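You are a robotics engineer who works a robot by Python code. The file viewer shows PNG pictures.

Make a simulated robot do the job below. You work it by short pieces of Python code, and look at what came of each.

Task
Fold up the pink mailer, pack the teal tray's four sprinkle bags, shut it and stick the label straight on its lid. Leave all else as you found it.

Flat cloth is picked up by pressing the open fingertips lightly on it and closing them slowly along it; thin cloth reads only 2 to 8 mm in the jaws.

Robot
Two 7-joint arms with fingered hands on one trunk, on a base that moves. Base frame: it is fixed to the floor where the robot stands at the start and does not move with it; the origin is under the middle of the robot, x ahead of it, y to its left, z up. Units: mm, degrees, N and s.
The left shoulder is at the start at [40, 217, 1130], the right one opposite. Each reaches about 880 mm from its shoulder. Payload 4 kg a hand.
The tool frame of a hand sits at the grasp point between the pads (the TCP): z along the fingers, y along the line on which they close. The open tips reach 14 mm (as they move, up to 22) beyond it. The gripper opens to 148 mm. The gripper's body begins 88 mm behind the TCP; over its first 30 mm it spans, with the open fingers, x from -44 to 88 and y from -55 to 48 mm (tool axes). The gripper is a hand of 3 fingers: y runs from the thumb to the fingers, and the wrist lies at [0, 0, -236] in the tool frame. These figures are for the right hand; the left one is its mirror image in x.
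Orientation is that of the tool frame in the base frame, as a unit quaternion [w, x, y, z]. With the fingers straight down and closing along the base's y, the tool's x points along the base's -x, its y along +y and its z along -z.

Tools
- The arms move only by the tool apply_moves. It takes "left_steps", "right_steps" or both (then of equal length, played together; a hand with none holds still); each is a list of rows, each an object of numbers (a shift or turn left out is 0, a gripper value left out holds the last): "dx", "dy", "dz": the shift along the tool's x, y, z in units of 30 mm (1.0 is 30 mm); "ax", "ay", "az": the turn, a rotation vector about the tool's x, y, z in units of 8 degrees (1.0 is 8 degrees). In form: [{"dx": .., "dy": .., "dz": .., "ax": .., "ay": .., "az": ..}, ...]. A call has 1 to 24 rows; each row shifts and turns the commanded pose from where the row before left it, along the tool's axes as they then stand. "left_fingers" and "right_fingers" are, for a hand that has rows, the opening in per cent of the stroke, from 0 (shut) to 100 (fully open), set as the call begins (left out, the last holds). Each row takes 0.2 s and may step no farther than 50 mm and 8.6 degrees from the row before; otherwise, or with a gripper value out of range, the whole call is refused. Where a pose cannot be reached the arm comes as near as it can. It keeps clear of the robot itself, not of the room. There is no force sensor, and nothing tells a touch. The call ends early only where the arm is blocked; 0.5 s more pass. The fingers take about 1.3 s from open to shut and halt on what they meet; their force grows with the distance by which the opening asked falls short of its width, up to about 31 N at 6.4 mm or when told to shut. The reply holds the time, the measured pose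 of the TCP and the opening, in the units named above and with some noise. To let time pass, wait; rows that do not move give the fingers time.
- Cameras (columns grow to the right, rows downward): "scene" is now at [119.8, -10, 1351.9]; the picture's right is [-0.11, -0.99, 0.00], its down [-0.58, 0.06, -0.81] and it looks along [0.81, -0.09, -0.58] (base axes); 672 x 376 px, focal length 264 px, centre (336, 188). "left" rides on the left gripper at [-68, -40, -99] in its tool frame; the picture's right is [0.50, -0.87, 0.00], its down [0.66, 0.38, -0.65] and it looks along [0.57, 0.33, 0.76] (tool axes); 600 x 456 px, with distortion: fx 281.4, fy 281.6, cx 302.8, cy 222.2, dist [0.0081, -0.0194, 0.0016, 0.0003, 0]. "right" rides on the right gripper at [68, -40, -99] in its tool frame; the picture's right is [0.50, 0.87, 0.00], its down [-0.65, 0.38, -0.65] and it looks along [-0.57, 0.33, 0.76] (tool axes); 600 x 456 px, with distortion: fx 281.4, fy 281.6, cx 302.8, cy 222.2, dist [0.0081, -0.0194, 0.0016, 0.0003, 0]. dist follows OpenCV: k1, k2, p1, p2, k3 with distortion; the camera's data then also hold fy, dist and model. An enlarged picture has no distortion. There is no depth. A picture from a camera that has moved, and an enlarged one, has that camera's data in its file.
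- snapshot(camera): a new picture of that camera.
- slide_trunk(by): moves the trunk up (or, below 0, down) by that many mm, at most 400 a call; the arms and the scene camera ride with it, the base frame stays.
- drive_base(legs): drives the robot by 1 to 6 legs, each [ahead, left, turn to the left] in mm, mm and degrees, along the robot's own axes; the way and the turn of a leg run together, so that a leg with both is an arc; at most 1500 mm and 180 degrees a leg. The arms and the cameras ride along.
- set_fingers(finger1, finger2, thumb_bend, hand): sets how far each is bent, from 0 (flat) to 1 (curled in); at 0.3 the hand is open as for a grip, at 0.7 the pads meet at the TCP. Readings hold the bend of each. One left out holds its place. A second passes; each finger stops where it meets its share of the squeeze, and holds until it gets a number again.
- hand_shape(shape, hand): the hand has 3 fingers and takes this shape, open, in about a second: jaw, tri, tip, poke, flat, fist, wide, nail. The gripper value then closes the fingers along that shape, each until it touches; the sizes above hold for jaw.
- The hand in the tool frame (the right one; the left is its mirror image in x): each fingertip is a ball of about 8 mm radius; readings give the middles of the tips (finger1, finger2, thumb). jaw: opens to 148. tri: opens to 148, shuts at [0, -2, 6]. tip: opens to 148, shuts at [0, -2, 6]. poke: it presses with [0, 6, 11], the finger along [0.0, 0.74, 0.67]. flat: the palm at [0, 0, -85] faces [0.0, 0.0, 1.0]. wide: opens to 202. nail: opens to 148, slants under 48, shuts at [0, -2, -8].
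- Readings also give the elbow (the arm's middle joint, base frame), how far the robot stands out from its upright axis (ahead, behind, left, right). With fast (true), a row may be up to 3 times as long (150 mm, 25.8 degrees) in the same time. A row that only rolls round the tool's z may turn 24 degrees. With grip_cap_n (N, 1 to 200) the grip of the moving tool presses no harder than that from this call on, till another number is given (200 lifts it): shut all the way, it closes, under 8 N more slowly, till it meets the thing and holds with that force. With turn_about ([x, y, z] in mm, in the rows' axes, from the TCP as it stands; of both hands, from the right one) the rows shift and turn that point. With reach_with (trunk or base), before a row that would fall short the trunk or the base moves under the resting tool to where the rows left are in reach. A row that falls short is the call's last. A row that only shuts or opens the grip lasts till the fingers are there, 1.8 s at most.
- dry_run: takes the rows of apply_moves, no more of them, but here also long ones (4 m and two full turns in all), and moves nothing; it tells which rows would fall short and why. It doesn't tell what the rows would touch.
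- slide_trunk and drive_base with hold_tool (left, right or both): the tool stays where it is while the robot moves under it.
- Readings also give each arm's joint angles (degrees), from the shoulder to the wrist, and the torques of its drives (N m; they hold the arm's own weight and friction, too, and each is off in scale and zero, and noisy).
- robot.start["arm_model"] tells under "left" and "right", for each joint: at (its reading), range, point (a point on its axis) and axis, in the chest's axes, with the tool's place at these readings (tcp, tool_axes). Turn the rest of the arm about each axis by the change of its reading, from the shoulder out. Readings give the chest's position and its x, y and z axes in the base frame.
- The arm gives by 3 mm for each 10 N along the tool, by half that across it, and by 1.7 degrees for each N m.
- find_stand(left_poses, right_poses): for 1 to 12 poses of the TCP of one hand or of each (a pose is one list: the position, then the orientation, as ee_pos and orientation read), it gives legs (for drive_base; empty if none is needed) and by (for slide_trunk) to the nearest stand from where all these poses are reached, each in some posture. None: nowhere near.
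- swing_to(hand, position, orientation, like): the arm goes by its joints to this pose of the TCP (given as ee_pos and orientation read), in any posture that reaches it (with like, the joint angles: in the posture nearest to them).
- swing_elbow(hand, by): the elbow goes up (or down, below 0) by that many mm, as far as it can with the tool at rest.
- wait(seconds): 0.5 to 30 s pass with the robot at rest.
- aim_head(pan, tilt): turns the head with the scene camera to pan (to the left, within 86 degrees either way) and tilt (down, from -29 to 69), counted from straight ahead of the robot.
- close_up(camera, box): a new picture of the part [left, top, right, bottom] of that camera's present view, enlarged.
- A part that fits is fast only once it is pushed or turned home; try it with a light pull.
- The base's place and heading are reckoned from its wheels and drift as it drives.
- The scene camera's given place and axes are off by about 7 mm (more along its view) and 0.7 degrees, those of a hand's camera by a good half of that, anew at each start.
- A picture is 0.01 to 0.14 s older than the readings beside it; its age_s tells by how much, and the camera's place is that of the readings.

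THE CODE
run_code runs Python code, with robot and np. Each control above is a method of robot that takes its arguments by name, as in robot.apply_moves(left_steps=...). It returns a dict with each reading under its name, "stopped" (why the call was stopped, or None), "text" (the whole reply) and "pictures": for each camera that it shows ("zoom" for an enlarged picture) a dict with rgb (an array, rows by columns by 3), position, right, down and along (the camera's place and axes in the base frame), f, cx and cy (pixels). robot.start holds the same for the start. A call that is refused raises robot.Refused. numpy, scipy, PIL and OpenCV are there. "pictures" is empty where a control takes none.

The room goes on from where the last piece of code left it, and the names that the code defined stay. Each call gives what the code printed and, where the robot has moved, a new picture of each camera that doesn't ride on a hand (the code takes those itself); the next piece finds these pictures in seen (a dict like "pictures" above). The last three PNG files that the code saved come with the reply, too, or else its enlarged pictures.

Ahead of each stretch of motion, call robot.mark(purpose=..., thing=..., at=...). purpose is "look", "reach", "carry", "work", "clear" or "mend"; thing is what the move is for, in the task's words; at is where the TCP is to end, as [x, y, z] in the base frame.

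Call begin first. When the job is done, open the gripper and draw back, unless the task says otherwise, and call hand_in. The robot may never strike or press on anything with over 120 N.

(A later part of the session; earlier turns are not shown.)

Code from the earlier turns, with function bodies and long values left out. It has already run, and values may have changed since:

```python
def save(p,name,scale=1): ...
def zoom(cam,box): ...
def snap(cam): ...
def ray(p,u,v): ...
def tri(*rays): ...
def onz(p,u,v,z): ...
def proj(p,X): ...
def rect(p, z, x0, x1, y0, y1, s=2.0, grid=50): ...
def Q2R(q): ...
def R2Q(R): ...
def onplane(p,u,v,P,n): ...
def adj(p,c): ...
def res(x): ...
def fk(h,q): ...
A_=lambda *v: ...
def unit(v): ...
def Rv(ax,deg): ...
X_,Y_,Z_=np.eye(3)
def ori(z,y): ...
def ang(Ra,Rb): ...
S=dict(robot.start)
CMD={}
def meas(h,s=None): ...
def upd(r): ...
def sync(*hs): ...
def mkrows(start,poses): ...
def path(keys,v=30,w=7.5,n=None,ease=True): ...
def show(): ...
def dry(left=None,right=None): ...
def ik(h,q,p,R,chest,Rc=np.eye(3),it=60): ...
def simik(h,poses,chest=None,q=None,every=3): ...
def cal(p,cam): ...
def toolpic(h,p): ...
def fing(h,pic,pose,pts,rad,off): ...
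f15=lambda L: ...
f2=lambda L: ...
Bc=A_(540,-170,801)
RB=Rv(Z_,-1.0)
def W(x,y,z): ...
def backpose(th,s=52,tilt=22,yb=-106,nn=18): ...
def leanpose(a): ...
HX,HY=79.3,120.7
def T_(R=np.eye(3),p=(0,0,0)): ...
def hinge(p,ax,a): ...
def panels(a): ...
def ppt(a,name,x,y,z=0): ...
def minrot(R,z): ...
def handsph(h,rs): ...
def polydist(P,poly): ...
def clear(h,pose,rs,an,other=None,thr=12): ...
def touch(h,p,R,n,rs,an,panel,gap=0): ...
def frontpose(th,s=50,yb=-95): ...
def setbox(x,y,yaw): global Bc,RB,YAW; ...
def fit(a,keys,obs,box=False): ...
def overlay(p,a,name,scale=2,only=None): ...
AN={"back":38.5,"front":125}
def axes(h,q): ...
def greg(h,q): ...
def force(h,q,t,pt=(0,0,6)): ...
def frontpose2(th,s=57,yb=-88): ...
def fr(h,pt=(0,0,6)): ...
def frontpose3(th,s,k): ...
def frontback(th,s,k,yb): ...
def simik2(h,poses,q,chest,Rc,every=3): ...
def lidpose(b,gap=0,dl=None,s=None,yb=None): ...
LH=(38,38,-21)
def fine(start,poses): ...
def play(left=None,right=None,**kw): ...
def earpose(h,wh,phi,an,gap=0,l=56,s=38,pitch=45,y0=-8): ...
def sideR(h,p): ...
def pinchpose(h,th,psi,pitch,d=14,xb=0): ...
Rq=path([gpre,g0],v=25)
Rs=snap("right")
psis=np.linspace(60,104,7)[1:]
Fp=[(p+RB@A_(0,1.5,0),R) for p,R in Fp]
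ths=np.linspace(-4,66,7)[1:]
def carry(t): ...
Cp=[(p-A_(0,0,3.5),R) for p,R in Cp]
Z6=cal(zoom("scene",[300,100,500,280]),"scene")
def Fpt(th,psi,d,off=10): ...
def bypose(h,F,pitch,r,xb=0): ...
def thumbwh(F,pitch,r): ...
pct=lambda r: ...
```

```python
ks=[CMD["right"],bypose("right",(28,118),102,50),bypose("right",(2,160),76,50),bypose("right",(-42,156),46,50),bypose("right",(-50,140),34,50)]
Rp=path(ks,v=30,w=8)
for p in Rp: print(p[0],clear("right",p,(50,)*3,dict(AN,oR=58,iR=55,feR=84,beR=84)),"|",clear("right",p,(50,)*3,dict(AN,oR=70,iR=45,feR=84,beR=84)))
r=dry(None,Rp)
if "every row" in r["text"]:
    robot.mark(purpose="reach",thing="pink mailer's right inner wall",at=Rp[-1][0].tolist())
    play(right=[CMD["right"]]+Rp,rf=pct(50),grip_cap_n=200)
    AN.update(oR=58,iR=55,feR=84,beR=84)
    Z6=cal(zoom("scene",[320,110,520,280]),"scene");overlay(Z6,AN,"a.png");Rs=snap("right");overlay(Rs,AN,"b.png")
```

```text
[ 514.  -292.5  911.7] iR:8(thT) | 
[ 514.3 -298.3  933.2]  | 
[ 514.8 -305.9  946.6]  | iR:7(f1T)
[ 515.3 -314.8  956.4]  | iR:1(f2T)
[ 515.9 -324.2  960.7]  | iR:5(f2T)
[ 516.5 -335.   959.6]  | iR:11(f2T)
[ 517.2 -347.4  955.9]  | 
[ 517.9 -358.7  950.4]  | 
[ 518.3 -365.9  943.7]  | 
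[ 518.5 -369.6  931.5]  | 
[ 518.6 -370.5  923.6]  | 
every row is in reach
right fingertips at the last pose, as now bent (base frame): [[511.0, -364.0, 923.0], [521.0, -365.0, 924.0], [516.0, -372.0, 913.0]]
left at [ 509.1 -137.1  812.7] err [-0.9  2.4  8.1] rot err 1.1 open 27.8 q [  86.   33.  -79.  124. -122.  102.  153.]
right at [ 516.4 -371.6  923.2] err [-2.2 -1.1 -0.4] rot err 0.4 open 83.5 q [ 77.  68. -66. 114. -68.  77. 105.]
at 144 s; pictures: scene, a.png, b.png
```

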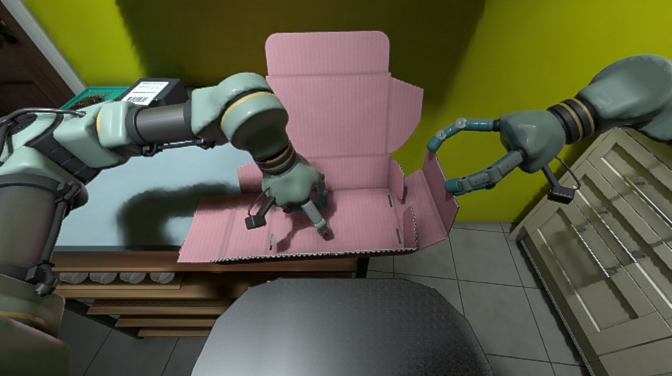

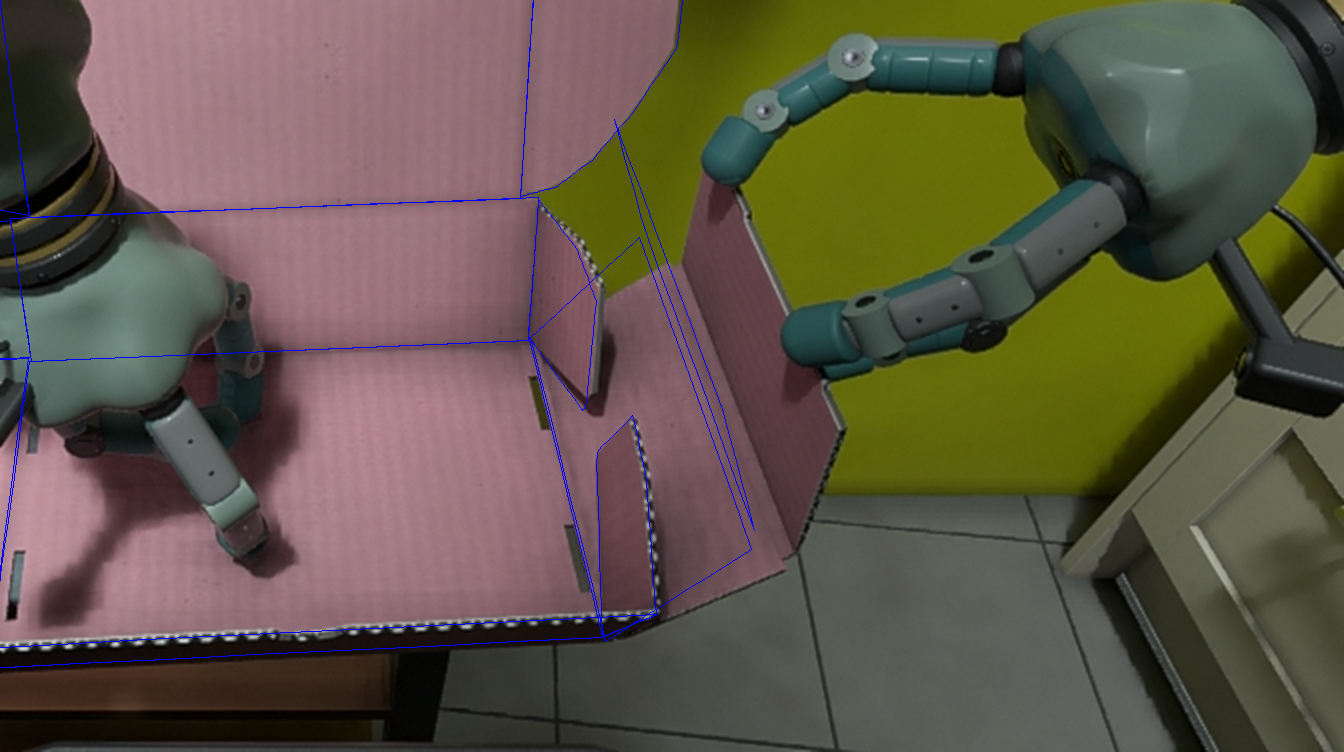

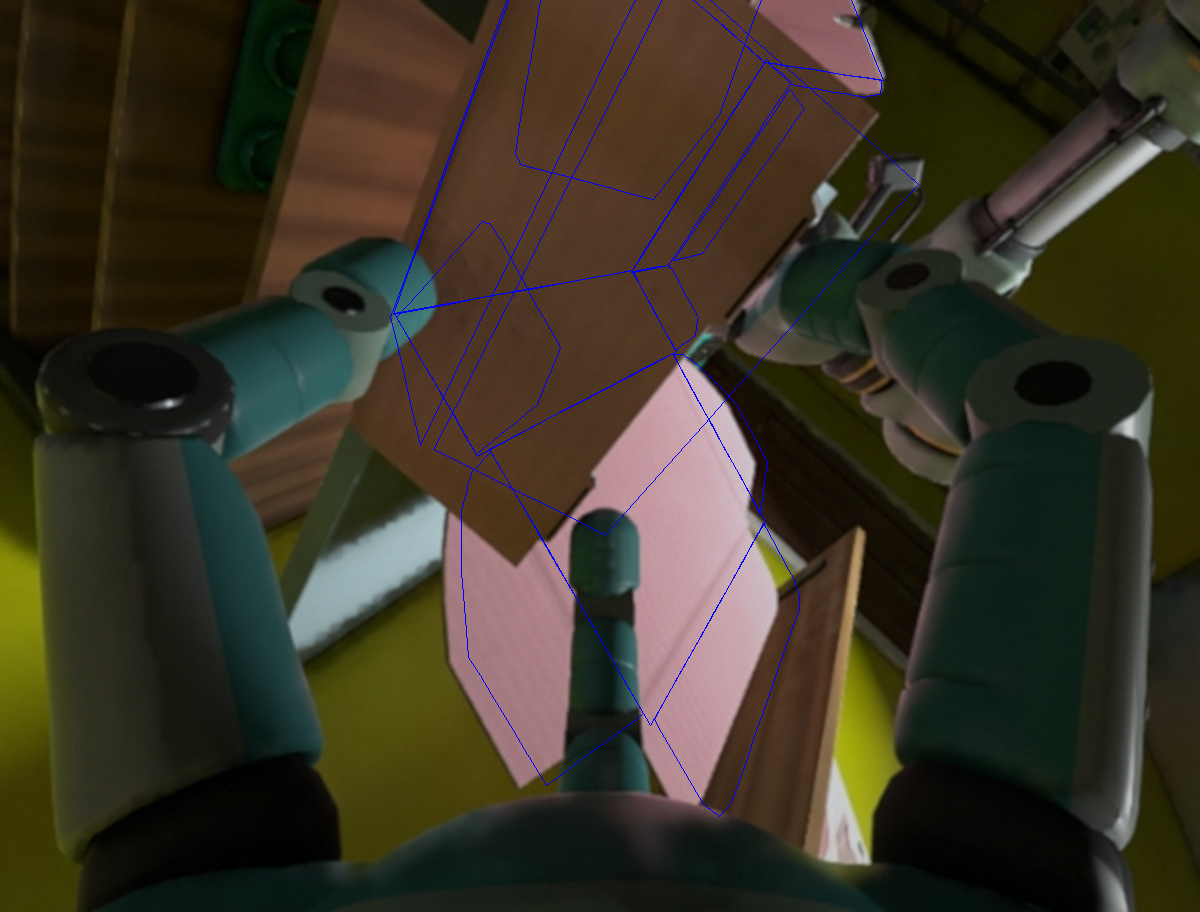

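```python
AN.update(oR=38,iR=52)
fit(AN,["oR","iR"],[(Z6,2,"oR",-81,-197,786,571),(Z6,2,"iR",-73.5,-274.5,843,429),(Z6,2,"iR",77,-203,683,264),(Rs,2,"iR",73.5,-274.5,516,566),(Rs,2,"iR",-73.5,-274.5,877,113)])
SEQ=[(AN["oR"]-4,AN["iR"]-3,54,24),(46,56,54,26),(56,62,54,30),(68,70,53,36),(80,82,50,47),(89,95,48,58)]
Sp=[bypose("right",Fpt(th,ps,d,11),p,50) for th,ps,d,p in SEQ]
F0=Fpt(*SEQ[0][:3],11);print(F0)
Rp=path([CMD["right"],bypose("right",(F0[0]-2,F0[1]+30),28,50),Sp[0]],v=25)
for p in Rp: print(p[0],clear("right",p,(50,)*3,AN))
for (th,ps,d,pp_),p in zip(SEQ,Sp): print(th,ps,clear("right",p,(50,)*3,dict(AN,oR=th,iR=ps)))
Sq=path(Sp,v=18,w=6)
r=dry(None,Rp+Sq)
```

```text
{'oR': 38.6, 'iR': 56.7} [ 507.4 -180.4  801. ] 3.4 [  4.1   0.4  -0.6  -2.4   0.3  -3.9   1.5   3.7 -19.2  20.8]
[-78.5 100.9]
[ 519.4 -384.6  921.7] iR:6(f1T)
[ 520.3 -399.1  912.4] 
[ 520.2 -398.   894.3] iR:11(f1T)
[ 520.1 -395.7  881.5] iR:8(f1T)
34.643343943922716 53.69891745599876 iR:-1(f1T)
46 56 iR:-2(f2T)
56 62 iR:-2(f2T)
68 70 oR:4(thT) iR:-2(f2T)
80 82 oR:0(thT) iR:-3(f1T)
89 95 feR:6(thT) beR:6(thT) oR:0(thT) iR:-3(f2T)
every row is in reach
right fingertips at the last pose, as now bent (base frame): [[466.0, -254.0, 888.0], [552.0, -249.0, 888.0], [513.0, -315.0, 848.0]]
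at 144 s; pictures: scene
```

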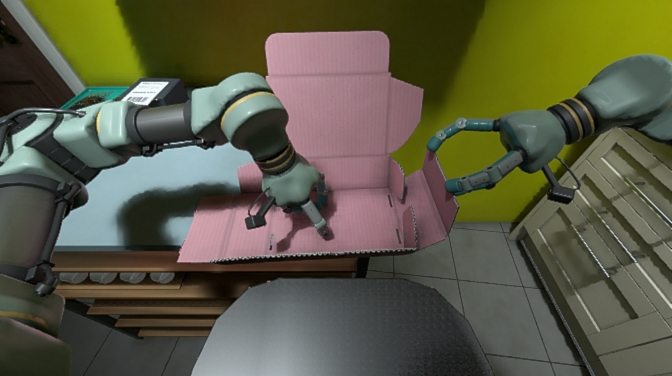

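```python
robot.mark(purpose="work",thing="pink mailer's right inner wall",at=Sp[-1][0].tolist())
Sq=path(Sp[:5],v=18,w=6,ease=False)
play(right=Rp+Sq);print(fr("right",(0,25,6)))
AN.update(oR=80,iR=82,feR=88,beR=88)
Z6=cal(zoom("scene",[320,110,520,280]),"scene");overlay(Z6,AN,"a.png");Rs=snap("right");overlay(Rs,AN,"b.png");overlay(snap("left"),AN,"c.png")
```

```text
left at [ 509.2 -137.   812.7] err [-0.8  2.5  8.1] rot err 1.1 open 27.6 q [  86.   33.  -79.  124. -122.  102.  153.]
right at [ 510.7 -291.2  895.7] err [-3.2 -0.3  3. ] rot err 0.5 open 83.7 q [ 88.  55. -76. 122. -85.  74. 131.]
[-0.5  1.2 -1.2]
at 147 s; pictures: scene, a.png, b.png, c.png
```

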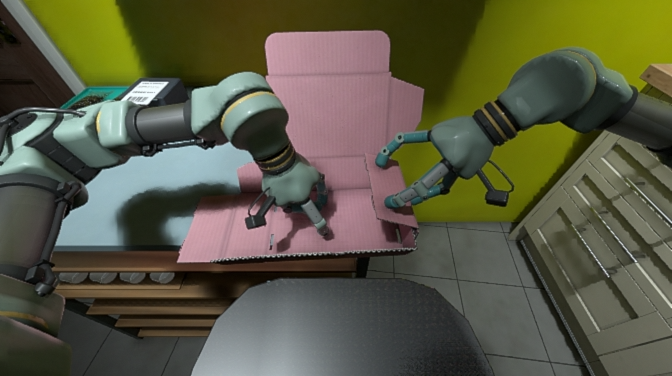

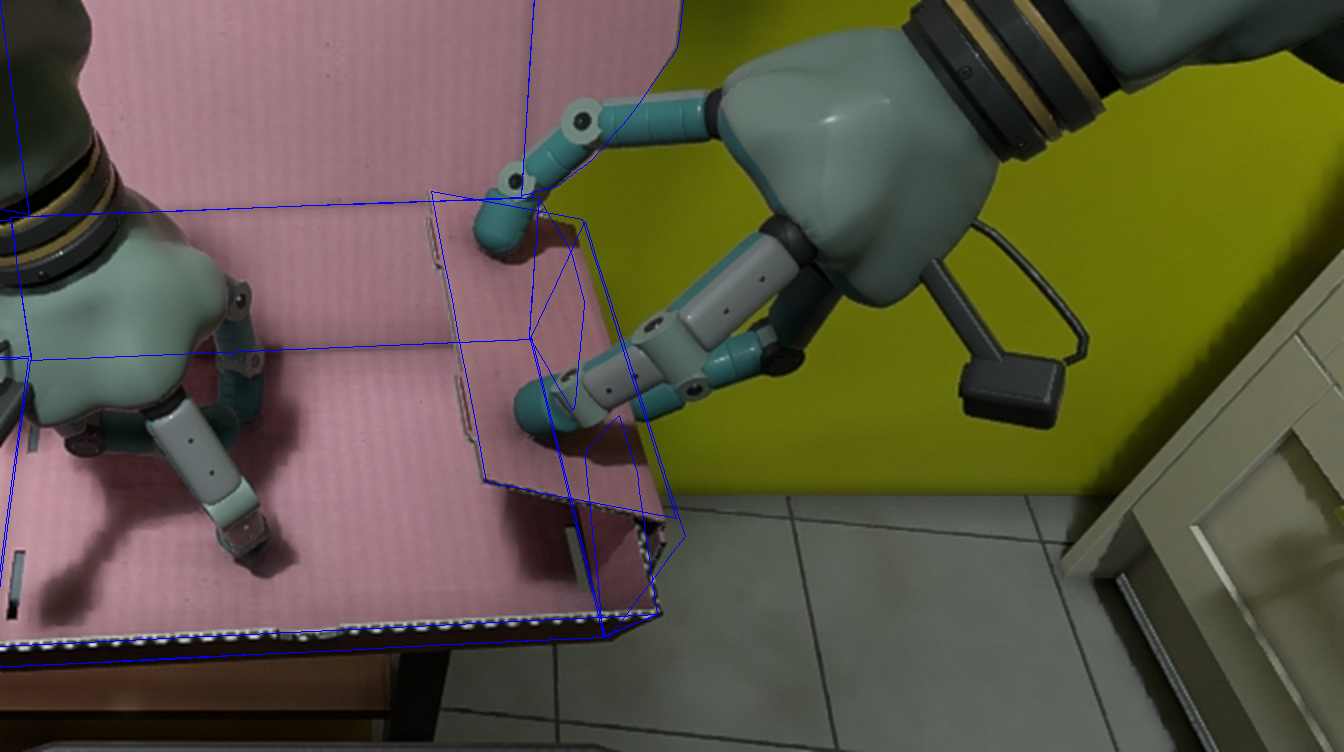

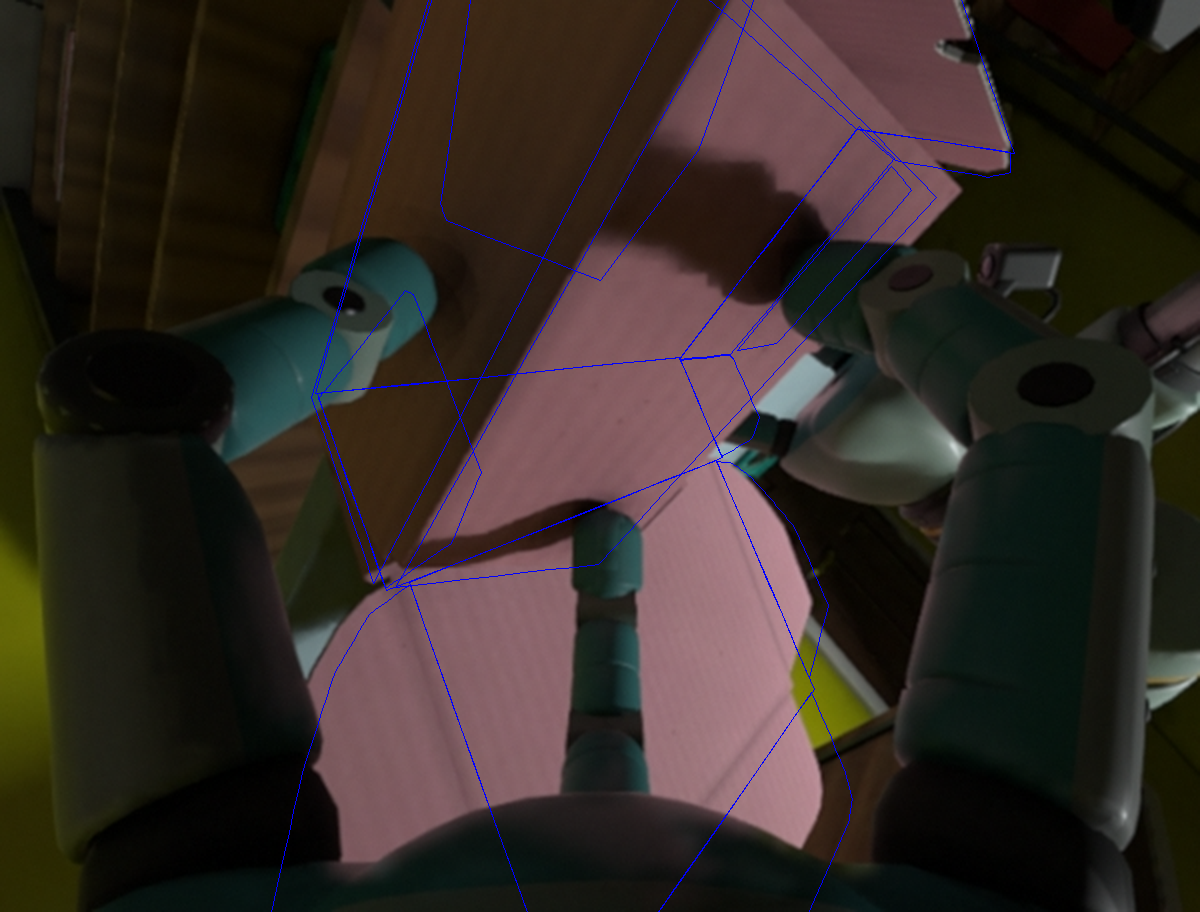

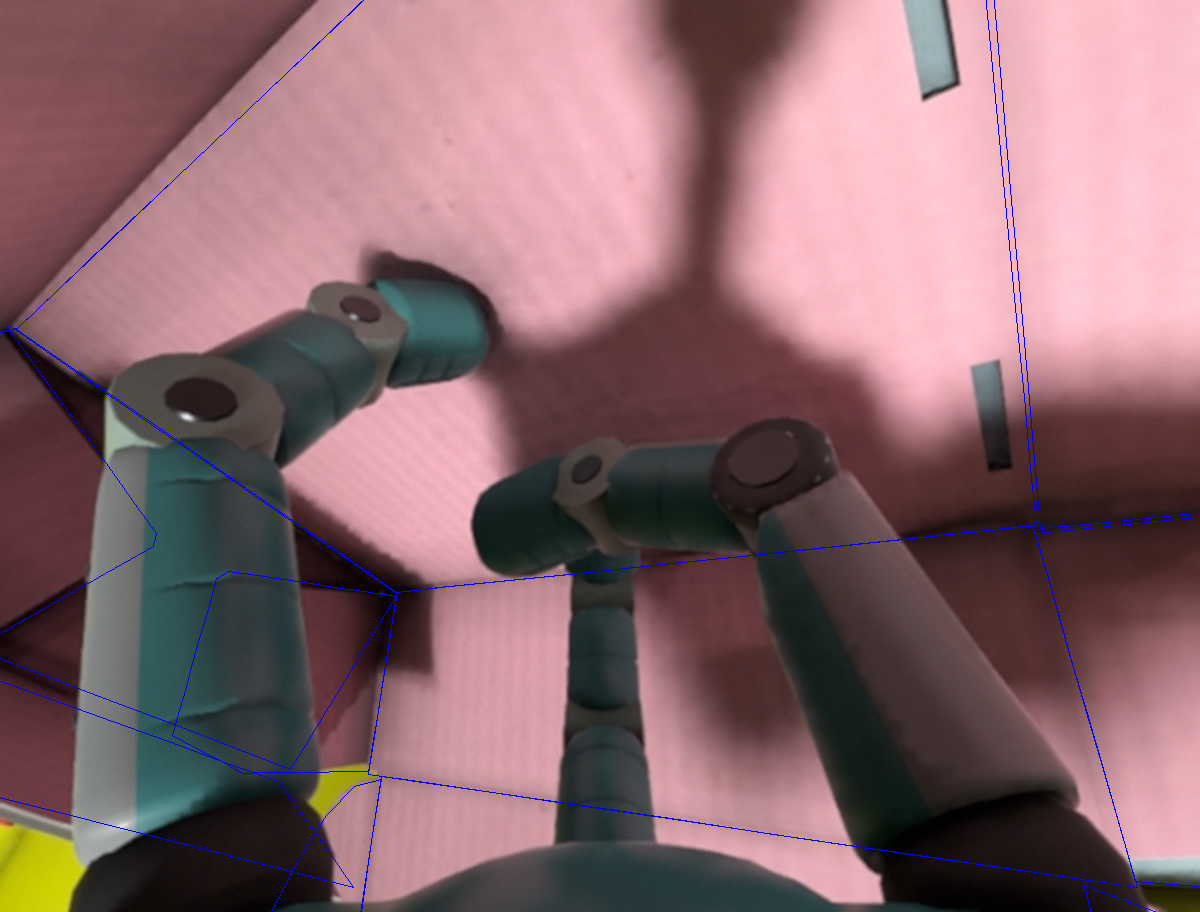

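```python
Sq=path([Sp[4],bypose("right",Fpt(87,90,49,10),54,50),bypose("right",Fpt(88,104,47,10),62,50)],n=4,ease=False)
play(right=Sq);print(fr("right",(0,25,6)))
AN.update(oR=88,iR=104,feR=92,beR=92,back=80,front=80)
Z6=cal(zoom("scene",[320,110,520,280]),"scene");overlay(Z6,AN,"a.png");Rs=snap("right");overlay(Rs,AN,"b.png");overlay(snap("left"),AN,"c.png")
```

```text
left at [ 509.8 -137.3  813.7] err [-0.2  2.2  9.1] rot err 1.2 open 27.4 q [  86.   33.  -79.  124. -122.  102.  152.]
right at [ 512.7 -280.2  889.2] err [-0.4 -2.6 16.3] rot err 2.4 open 85.9 q [ 96.  47. -81. 122. -94.  82. 138.]
[  2.2   5.2 -32.2]
at 148 s; pictures: scene, a.png, b.png, c.png
```

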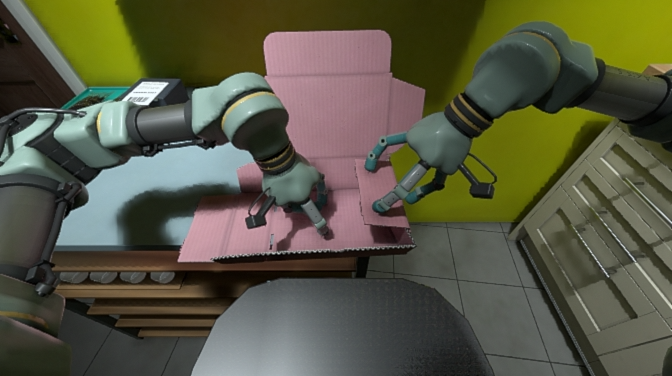

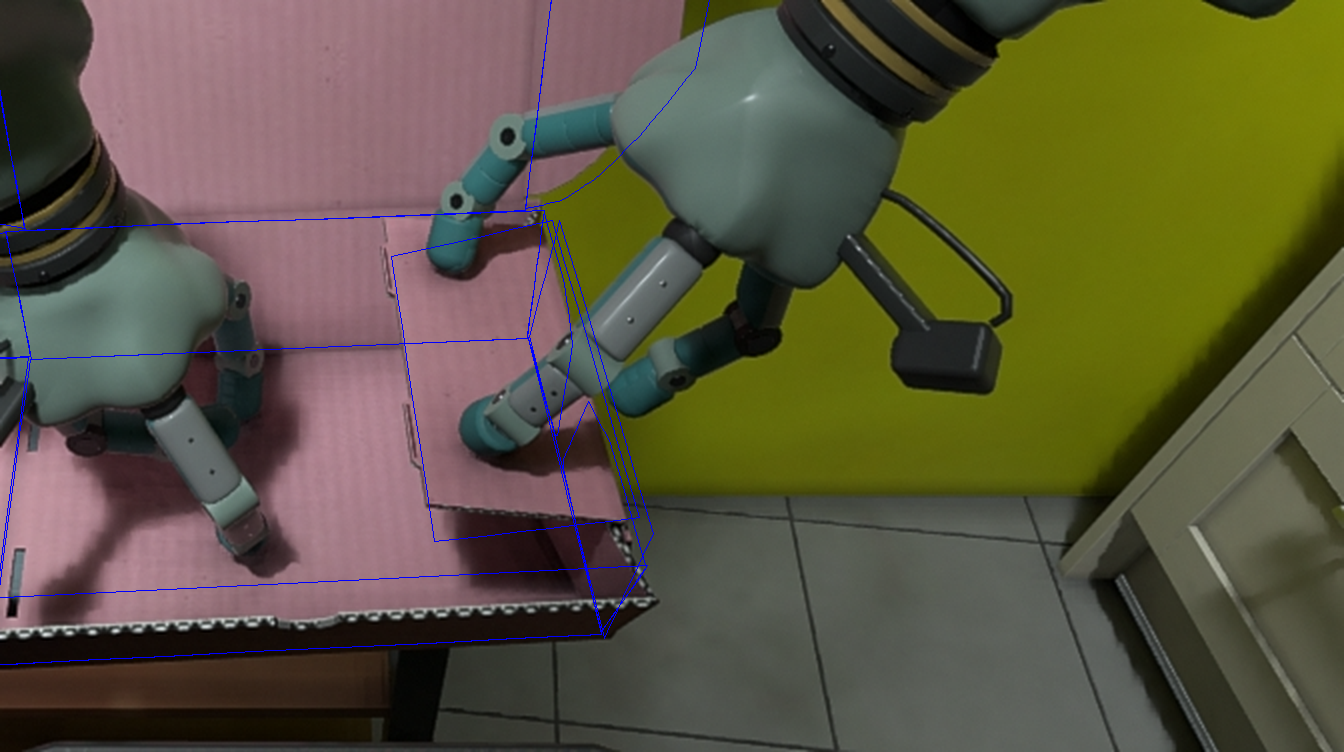

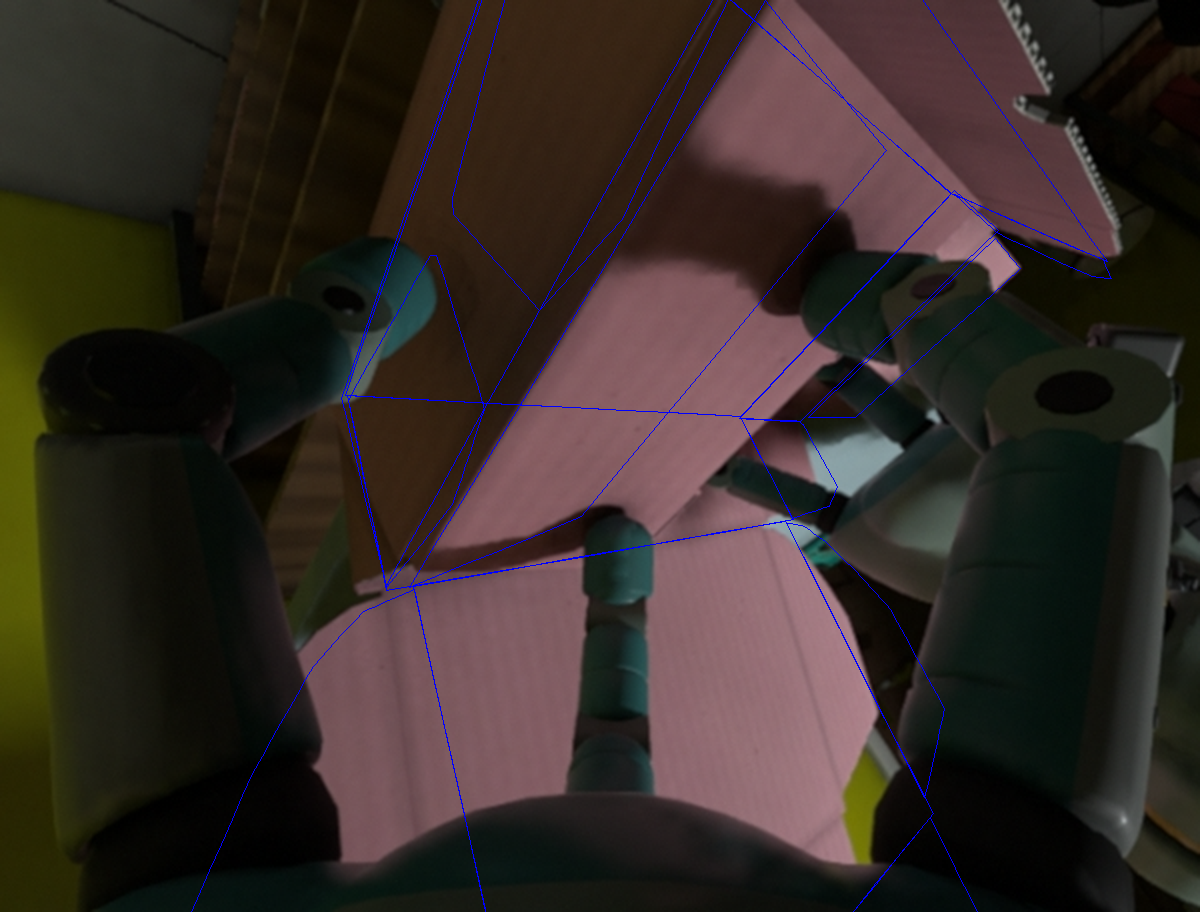

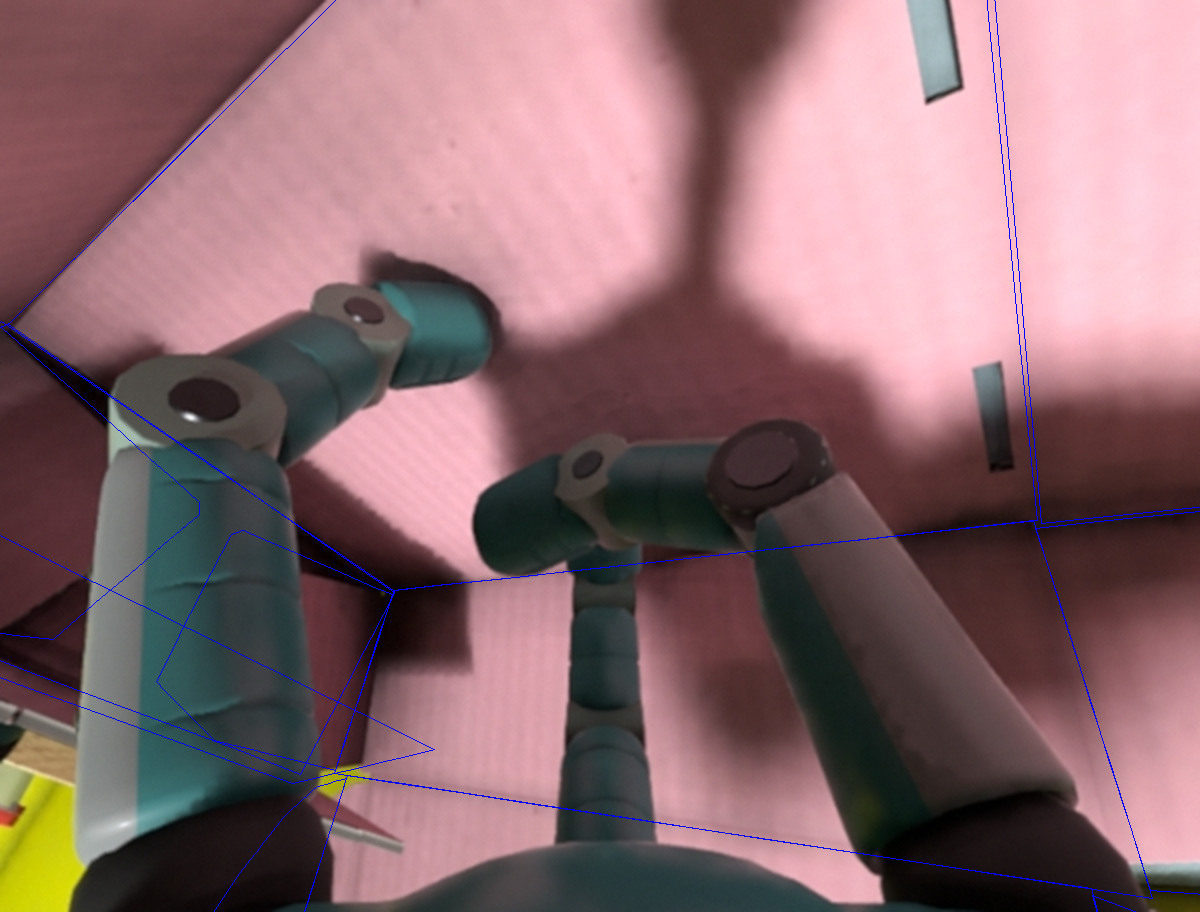

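```python
def Fnow(h,r_=None):
    P,R=meas(h);t=np.array(S[h+"_fingertips"]);sg=1 if h=="left" else -1
    out=[]
    for X in (t[:2].mean(0),t[2]):
        b=RB.T@(P+R@X-Bc);out.append(A_(121.5-sg*b[1],b[2],b[0]))
    return out
print(Fnow("right"))
robot.mark(purpose="mend",thing="pink mailer's right inner wall",at=Sp[4][0].tolist())
play(right=[bypose("right",(46,90),58,50),bypose("right",(41,100),54,50),bypose("right",(39,100),53,50)]);print(fr("right",(0,25,6)),Fnow("right"))
AN.update(oR=88,iR=75,feR=92,beR=92,back=71,front=71)
Z6=cal(zoom("scene",[330,130,470,270]),"scene");overlay(Z6,AN,"a.png");Rs=snap("right");overlay(Rs,AN,"b.png")
```

```text
[array([50., 99., -1.]), array([-18.7,  57.8,  -0. ])]
left at [ 510.2 -136.2  813.4] err [0.2 3.3 8.8] rot err 1.1 open 27.7 q [  86.   33.  -79.  124. -122.  102.  153.]
right at [ 510.9 -285.6  893.2] err [-2.7  0.7  2.5] rot err 0.6 open 79.8 q [ 91.  52. -78. 122. -90.  78. 135.]
[ 0.1 -0.3 -4.1] [array([32.4, 96.9, -1.9]), array([-19.8,  57. ,  -2.4])]
at 149 s; pictures: scene, a.png, b.png
```

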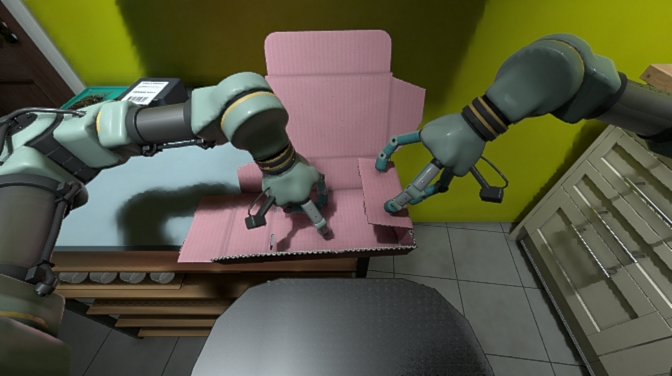

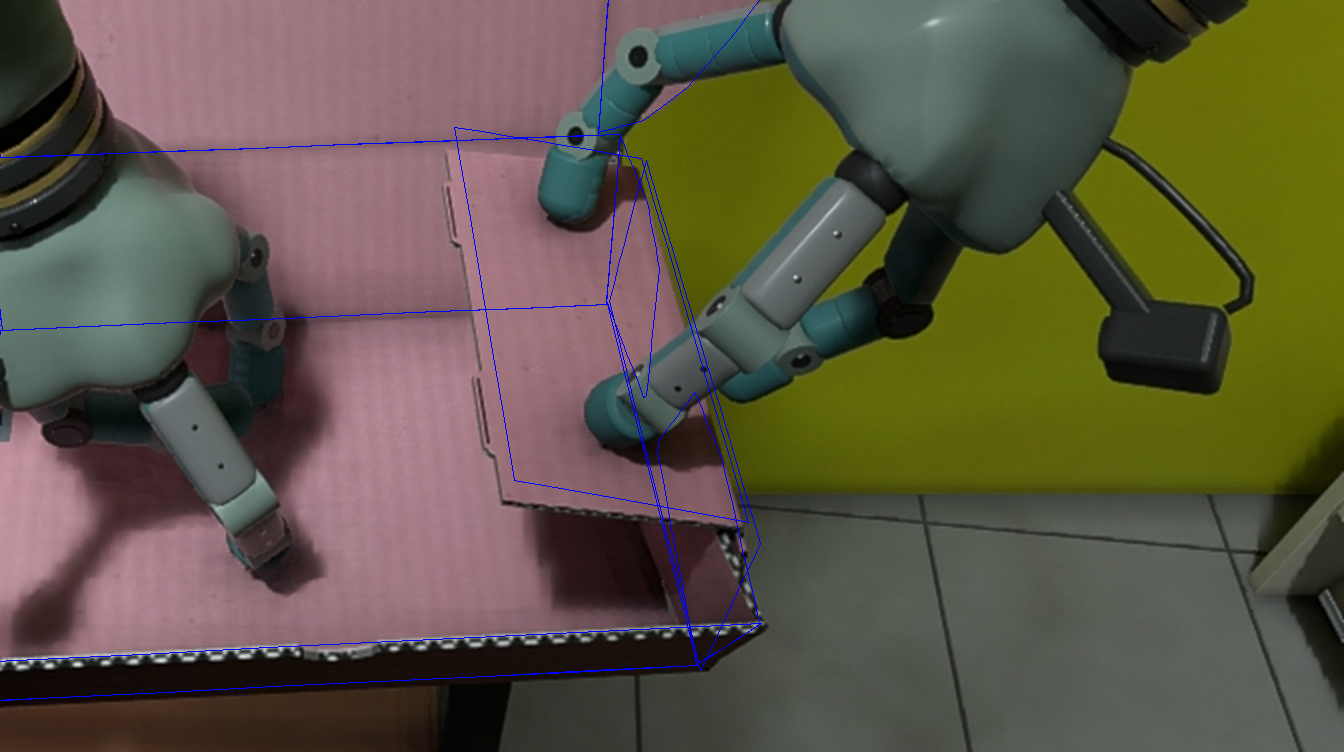

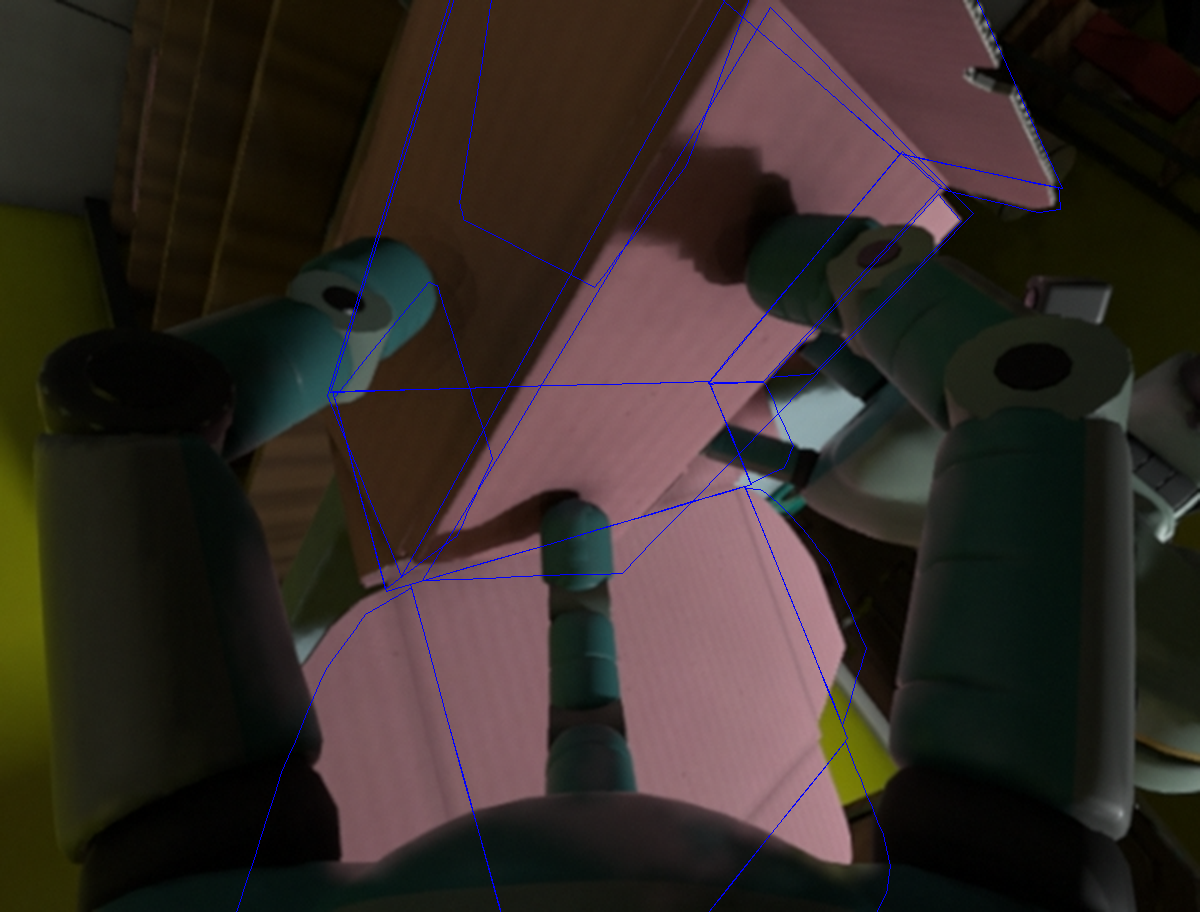

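```python
AN.update(oR=91,iR=79)
RL1=RB@Rv(X_,-14)@Rv(Z_,-30)@ori(-Z_,-Y_)
t1=A_(-32,19,6);t2=A_(32,19,6)
def bytip(b,R,t): return W(*b)-R@t,R
ks=[CMD["left"],bytip((-35,34,55),RB@Rv(X_,-14)@Rv(Z_,-12)@ori(-Z_,-Y_),t1),bytip((-82,38,92),RL1,t1),bytip((-120,38,86),RL1,t1),bytip((-118,38,60),RL1,t1)]
Lp=path(ks,v=30)
Lq=path([Lp[-1],bytip((-88,38,60),RL1,t1)],n=4)
Lr=path([Lq[-1],bytip((-110,38,63),RL1,t1)],n=2,ease=False)
for p in Lp+Lq: print(p[0],clear("left",p,LH,AN,("right",meas("right"),(50,)*3)))
RL2=RB@Rv(X_,-28)@ori(-Z_,-Y_)
def flaphook(b,gap=0,s=172,yb=158):
    return bytip(RB.T@(ppt({"back":b},"dL",HX+s,yb,-11.5-gap)-Bc),RL2,t2)
ks=[Lr[-1],bytip((-108,50,98),RL1,t1),bytip((0,150,170),RB@Rv(X_,-22)@Rv(Z_,-12)@ori(-Z_,-Y_),t1),flaphook(70,8,195,200),flaphook(70,6)]
Ls_=path(ks,v=38)
for p in Ls_: print(p[0],clear("left",p,LH,dict(AN,front=78),("right",meas("right"),(50,)*3)))
Lt=[flaphook(b) for b in (72,76,80,84,87)]
for b,p in zip((72,76,80,84,87),Lt): print(p[0],clear("left",p,LH,dict(AN,back=b)),"|",clear("right",meas("right"),(50,)*3,dict(AN,back=b)))
r=dry(Lp+Lq+Lr+Ls_+Lt)
```

```text
[ 509.6 -136.9  820.3] base:6(f1T) table:8(f1T)
[ 506.9 -133.8  847.8] 
[ 501.  -134.1  869. ] 
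[ 484.8 -138.5  888.3] 
[ 463.4 -142.8  898.5] 
[ 432.4 -144.9  896.3] front:9(f1T)
[ 422.6 -145.4  883.8] front:8(f1T)
[ 424.4 -145.3  866.7] front:7(f1T)
[ 429.4 -145.   866.7] front:3(f1T)
[ 439.4 -144.4  866.7] front:-7(f1T)
[ 449.4 -143.8  866.7] front:-9(f1d)
[ 454.3 -143.5  866.7] front:-4(f1d)
[ 432.8 -139.6  888.9] front:7(f1T)
[ 436.4 -124.3  915.5] 
[ 451.1 -100.9  936.2] 
[474.6 -72.8 953.6] 
[502.4 -43.8 966.1] 
[530.  -17.9 971.9] 
[563.3   7.2 973. ] 
[602.7  32.3 973.6] dL:-3(f2T)
[625.8  46.2 973.9] 
[624.8  27.1 963.8] 
[619.3   4.1 953. ] dL:8(thd)
[608.1   3.5 957.4] dL:2(f2T) | oR:9(thT) iR:3(f1T)
[596.8   2.8 961.5] dL:1(f2T) | oR:9(thT) iR:3(f1T)
[585.3   2.1 964.8] dL:1(f2T) | oR:9(thT) iR:3(f1T)
[573.5   1.4 967.2] dL:1(f2T) | oR:9(thT) iR:3(f1T)
[564.6   0.9 968.5] dL:1(f2T) | oR:9(thT) iR:3(f1T)
every row is in reach
left fingertips at the last pose, as now bent (base frame): [[532.0, -20.0, 974.0], [596.0, -17.0, 974.0], [562.0, -6.0, 1002.0]]
at 149 s; pictures: scene
```

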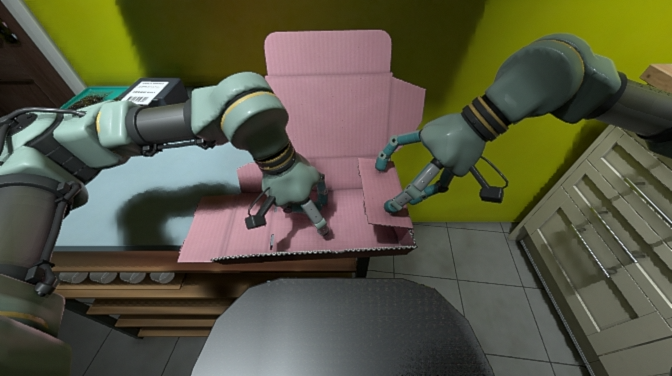

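```python
robot.mark(purpose="mend",thing="pink mailer's front wall",at=Lq[-1][0].tolist())
play(Lp+Lq);print(fr("right",(0,25,6)),Fnow("right"))
Za=cal(zoom("scene",[190,110,490,280]),"scene");overlay(Za,dict(AN,front=88),"a.png");overlay(snap("right"),dict(AN,front=88),"b.png")
```

```text
left at [ 453.2 -142.7  868.1] err [-1.1  0.8  1.4] rot err 0.5 open 29.4 q [  94.   31.  -76.  133. -113.  105.  134.]
right at [ 511.7 -286.8  892.9] err [-1.9 -0.5  2.2] rot err 0.5 open 84.3 q [ 91.  52. -78. 123. -90.  78. 135.]
[-0.4  1.7 -0.8] [array([ 39.4, 102.4,  -1.3]), array([-21.2,  56.8,  -1.7])]
at 152 s; pictures: scene, a.png, b.png
```

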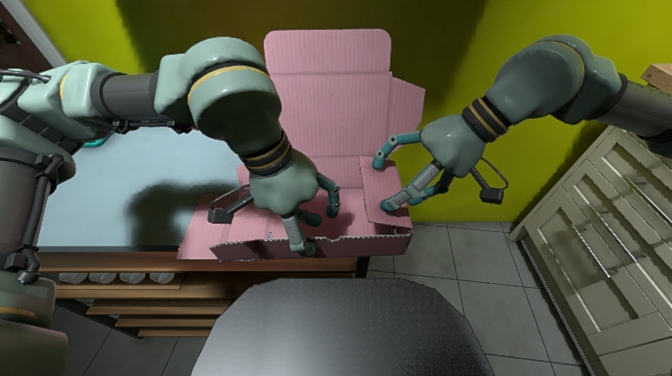

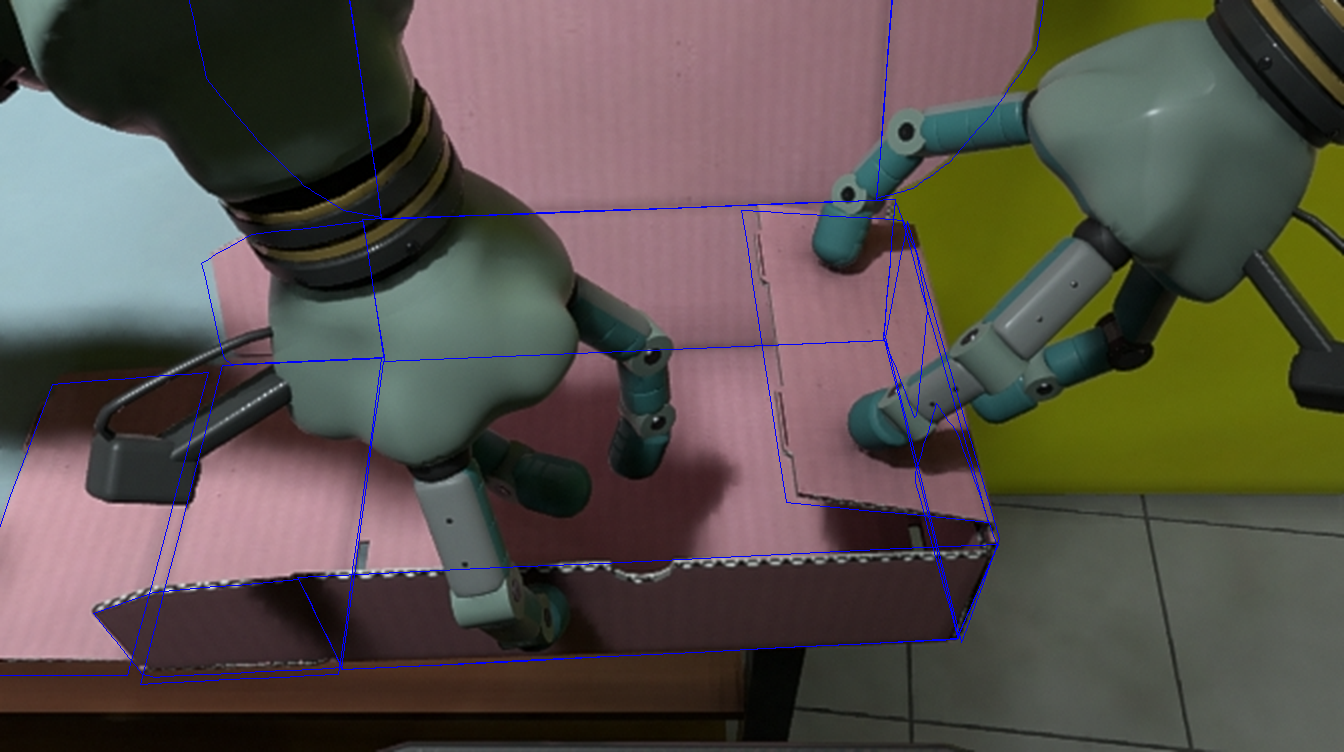

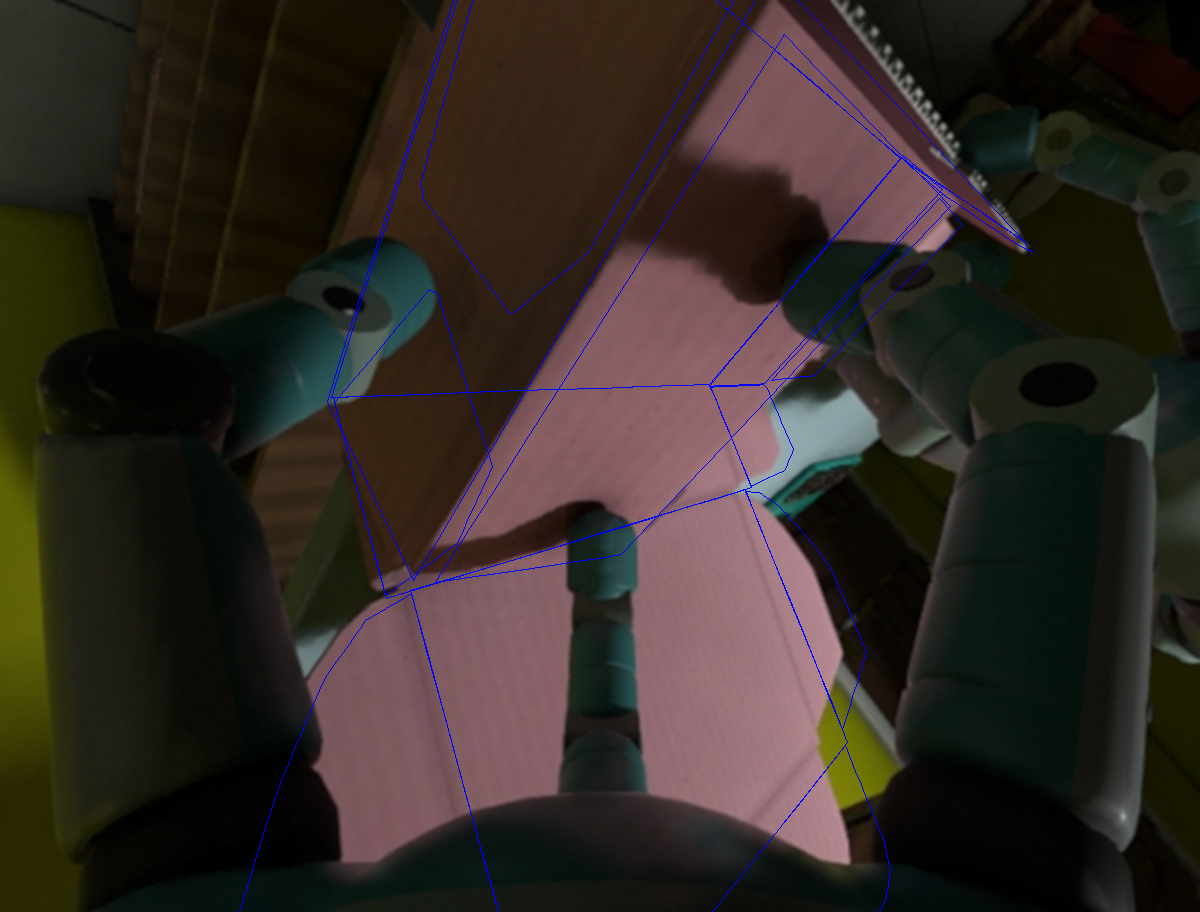

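```python
setbox(509.5,-181,2.6)
RL2=RB@Rv(X_,-28)@ori(-Z_,-Y_)
ks=[Lr[-1],bytip((-108,50,98),RL1,t1),bytip((-20,150,165),RB@Rv(X_,-22)@Rv(Z_,-12)@ori(-Z_,-Y_),t1),bytip((115,200,175),RL2,t2),flaphook(70,9,182,198),flaphook(70,6)]
Ls_=path(ks,v=38)
for p in Ls_: print(p[0],clear("left",p,LH,dict(AN,front=78),("right",meas("right"),(50,)*3)))
robot.mark(purpose="mend",thing="pink mailer's back wall",at=flaphook(87)[0].tolist())
play(Lr+Ls_);print(fr("right",(0,25,6)),Fnow("right"))
Za=cal(zoom("scene",[170,50,490,280]),"scene");overlay(Za,dict(AN,front=78),"a.png");overlay(snap("right"),dict(AN,front=78),"b.png");overlay(snap("left"),dict(AN,front=78),"c.png")
```

```text
[ 433.7 -139.3  888.8] front:8(f1T)
[ 440.4 -122.9  915.3] 
[455.4 -97.7 935.4] 
[476.7 -67.4 951.7] 
[500.8 -36.6 962.9] 
[524.5  -8.6 968.2] 
[550.2  23.4 971.1] 
[579.5  41.9 972.4] 
[621.2  42.2 965.2] 
[627.6  26.9 956.6] 
[623.9   2.  953. ] dL:8(thd)
left at [622.6   4.4 952.7] err [-1.3  2.4 -0.3] rot err 0.4 open 27.0 q [  97.   48.  -72.   92. -103.  111.  106.]
right at [ 511.6 -285.3  891.2] err [-2.   1.   0.5] rot err 0.5 open 83.6 q [ 92.  52. -78. 123. -90.  78. 135.]
[-0.8  1.  -0.5] [array([ 41.5, 101. ,  -2.9]), array([-19. ,  55.1,  -1.8])]
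at 155 s; pictures: scene, a.png, b.png, c.png
```

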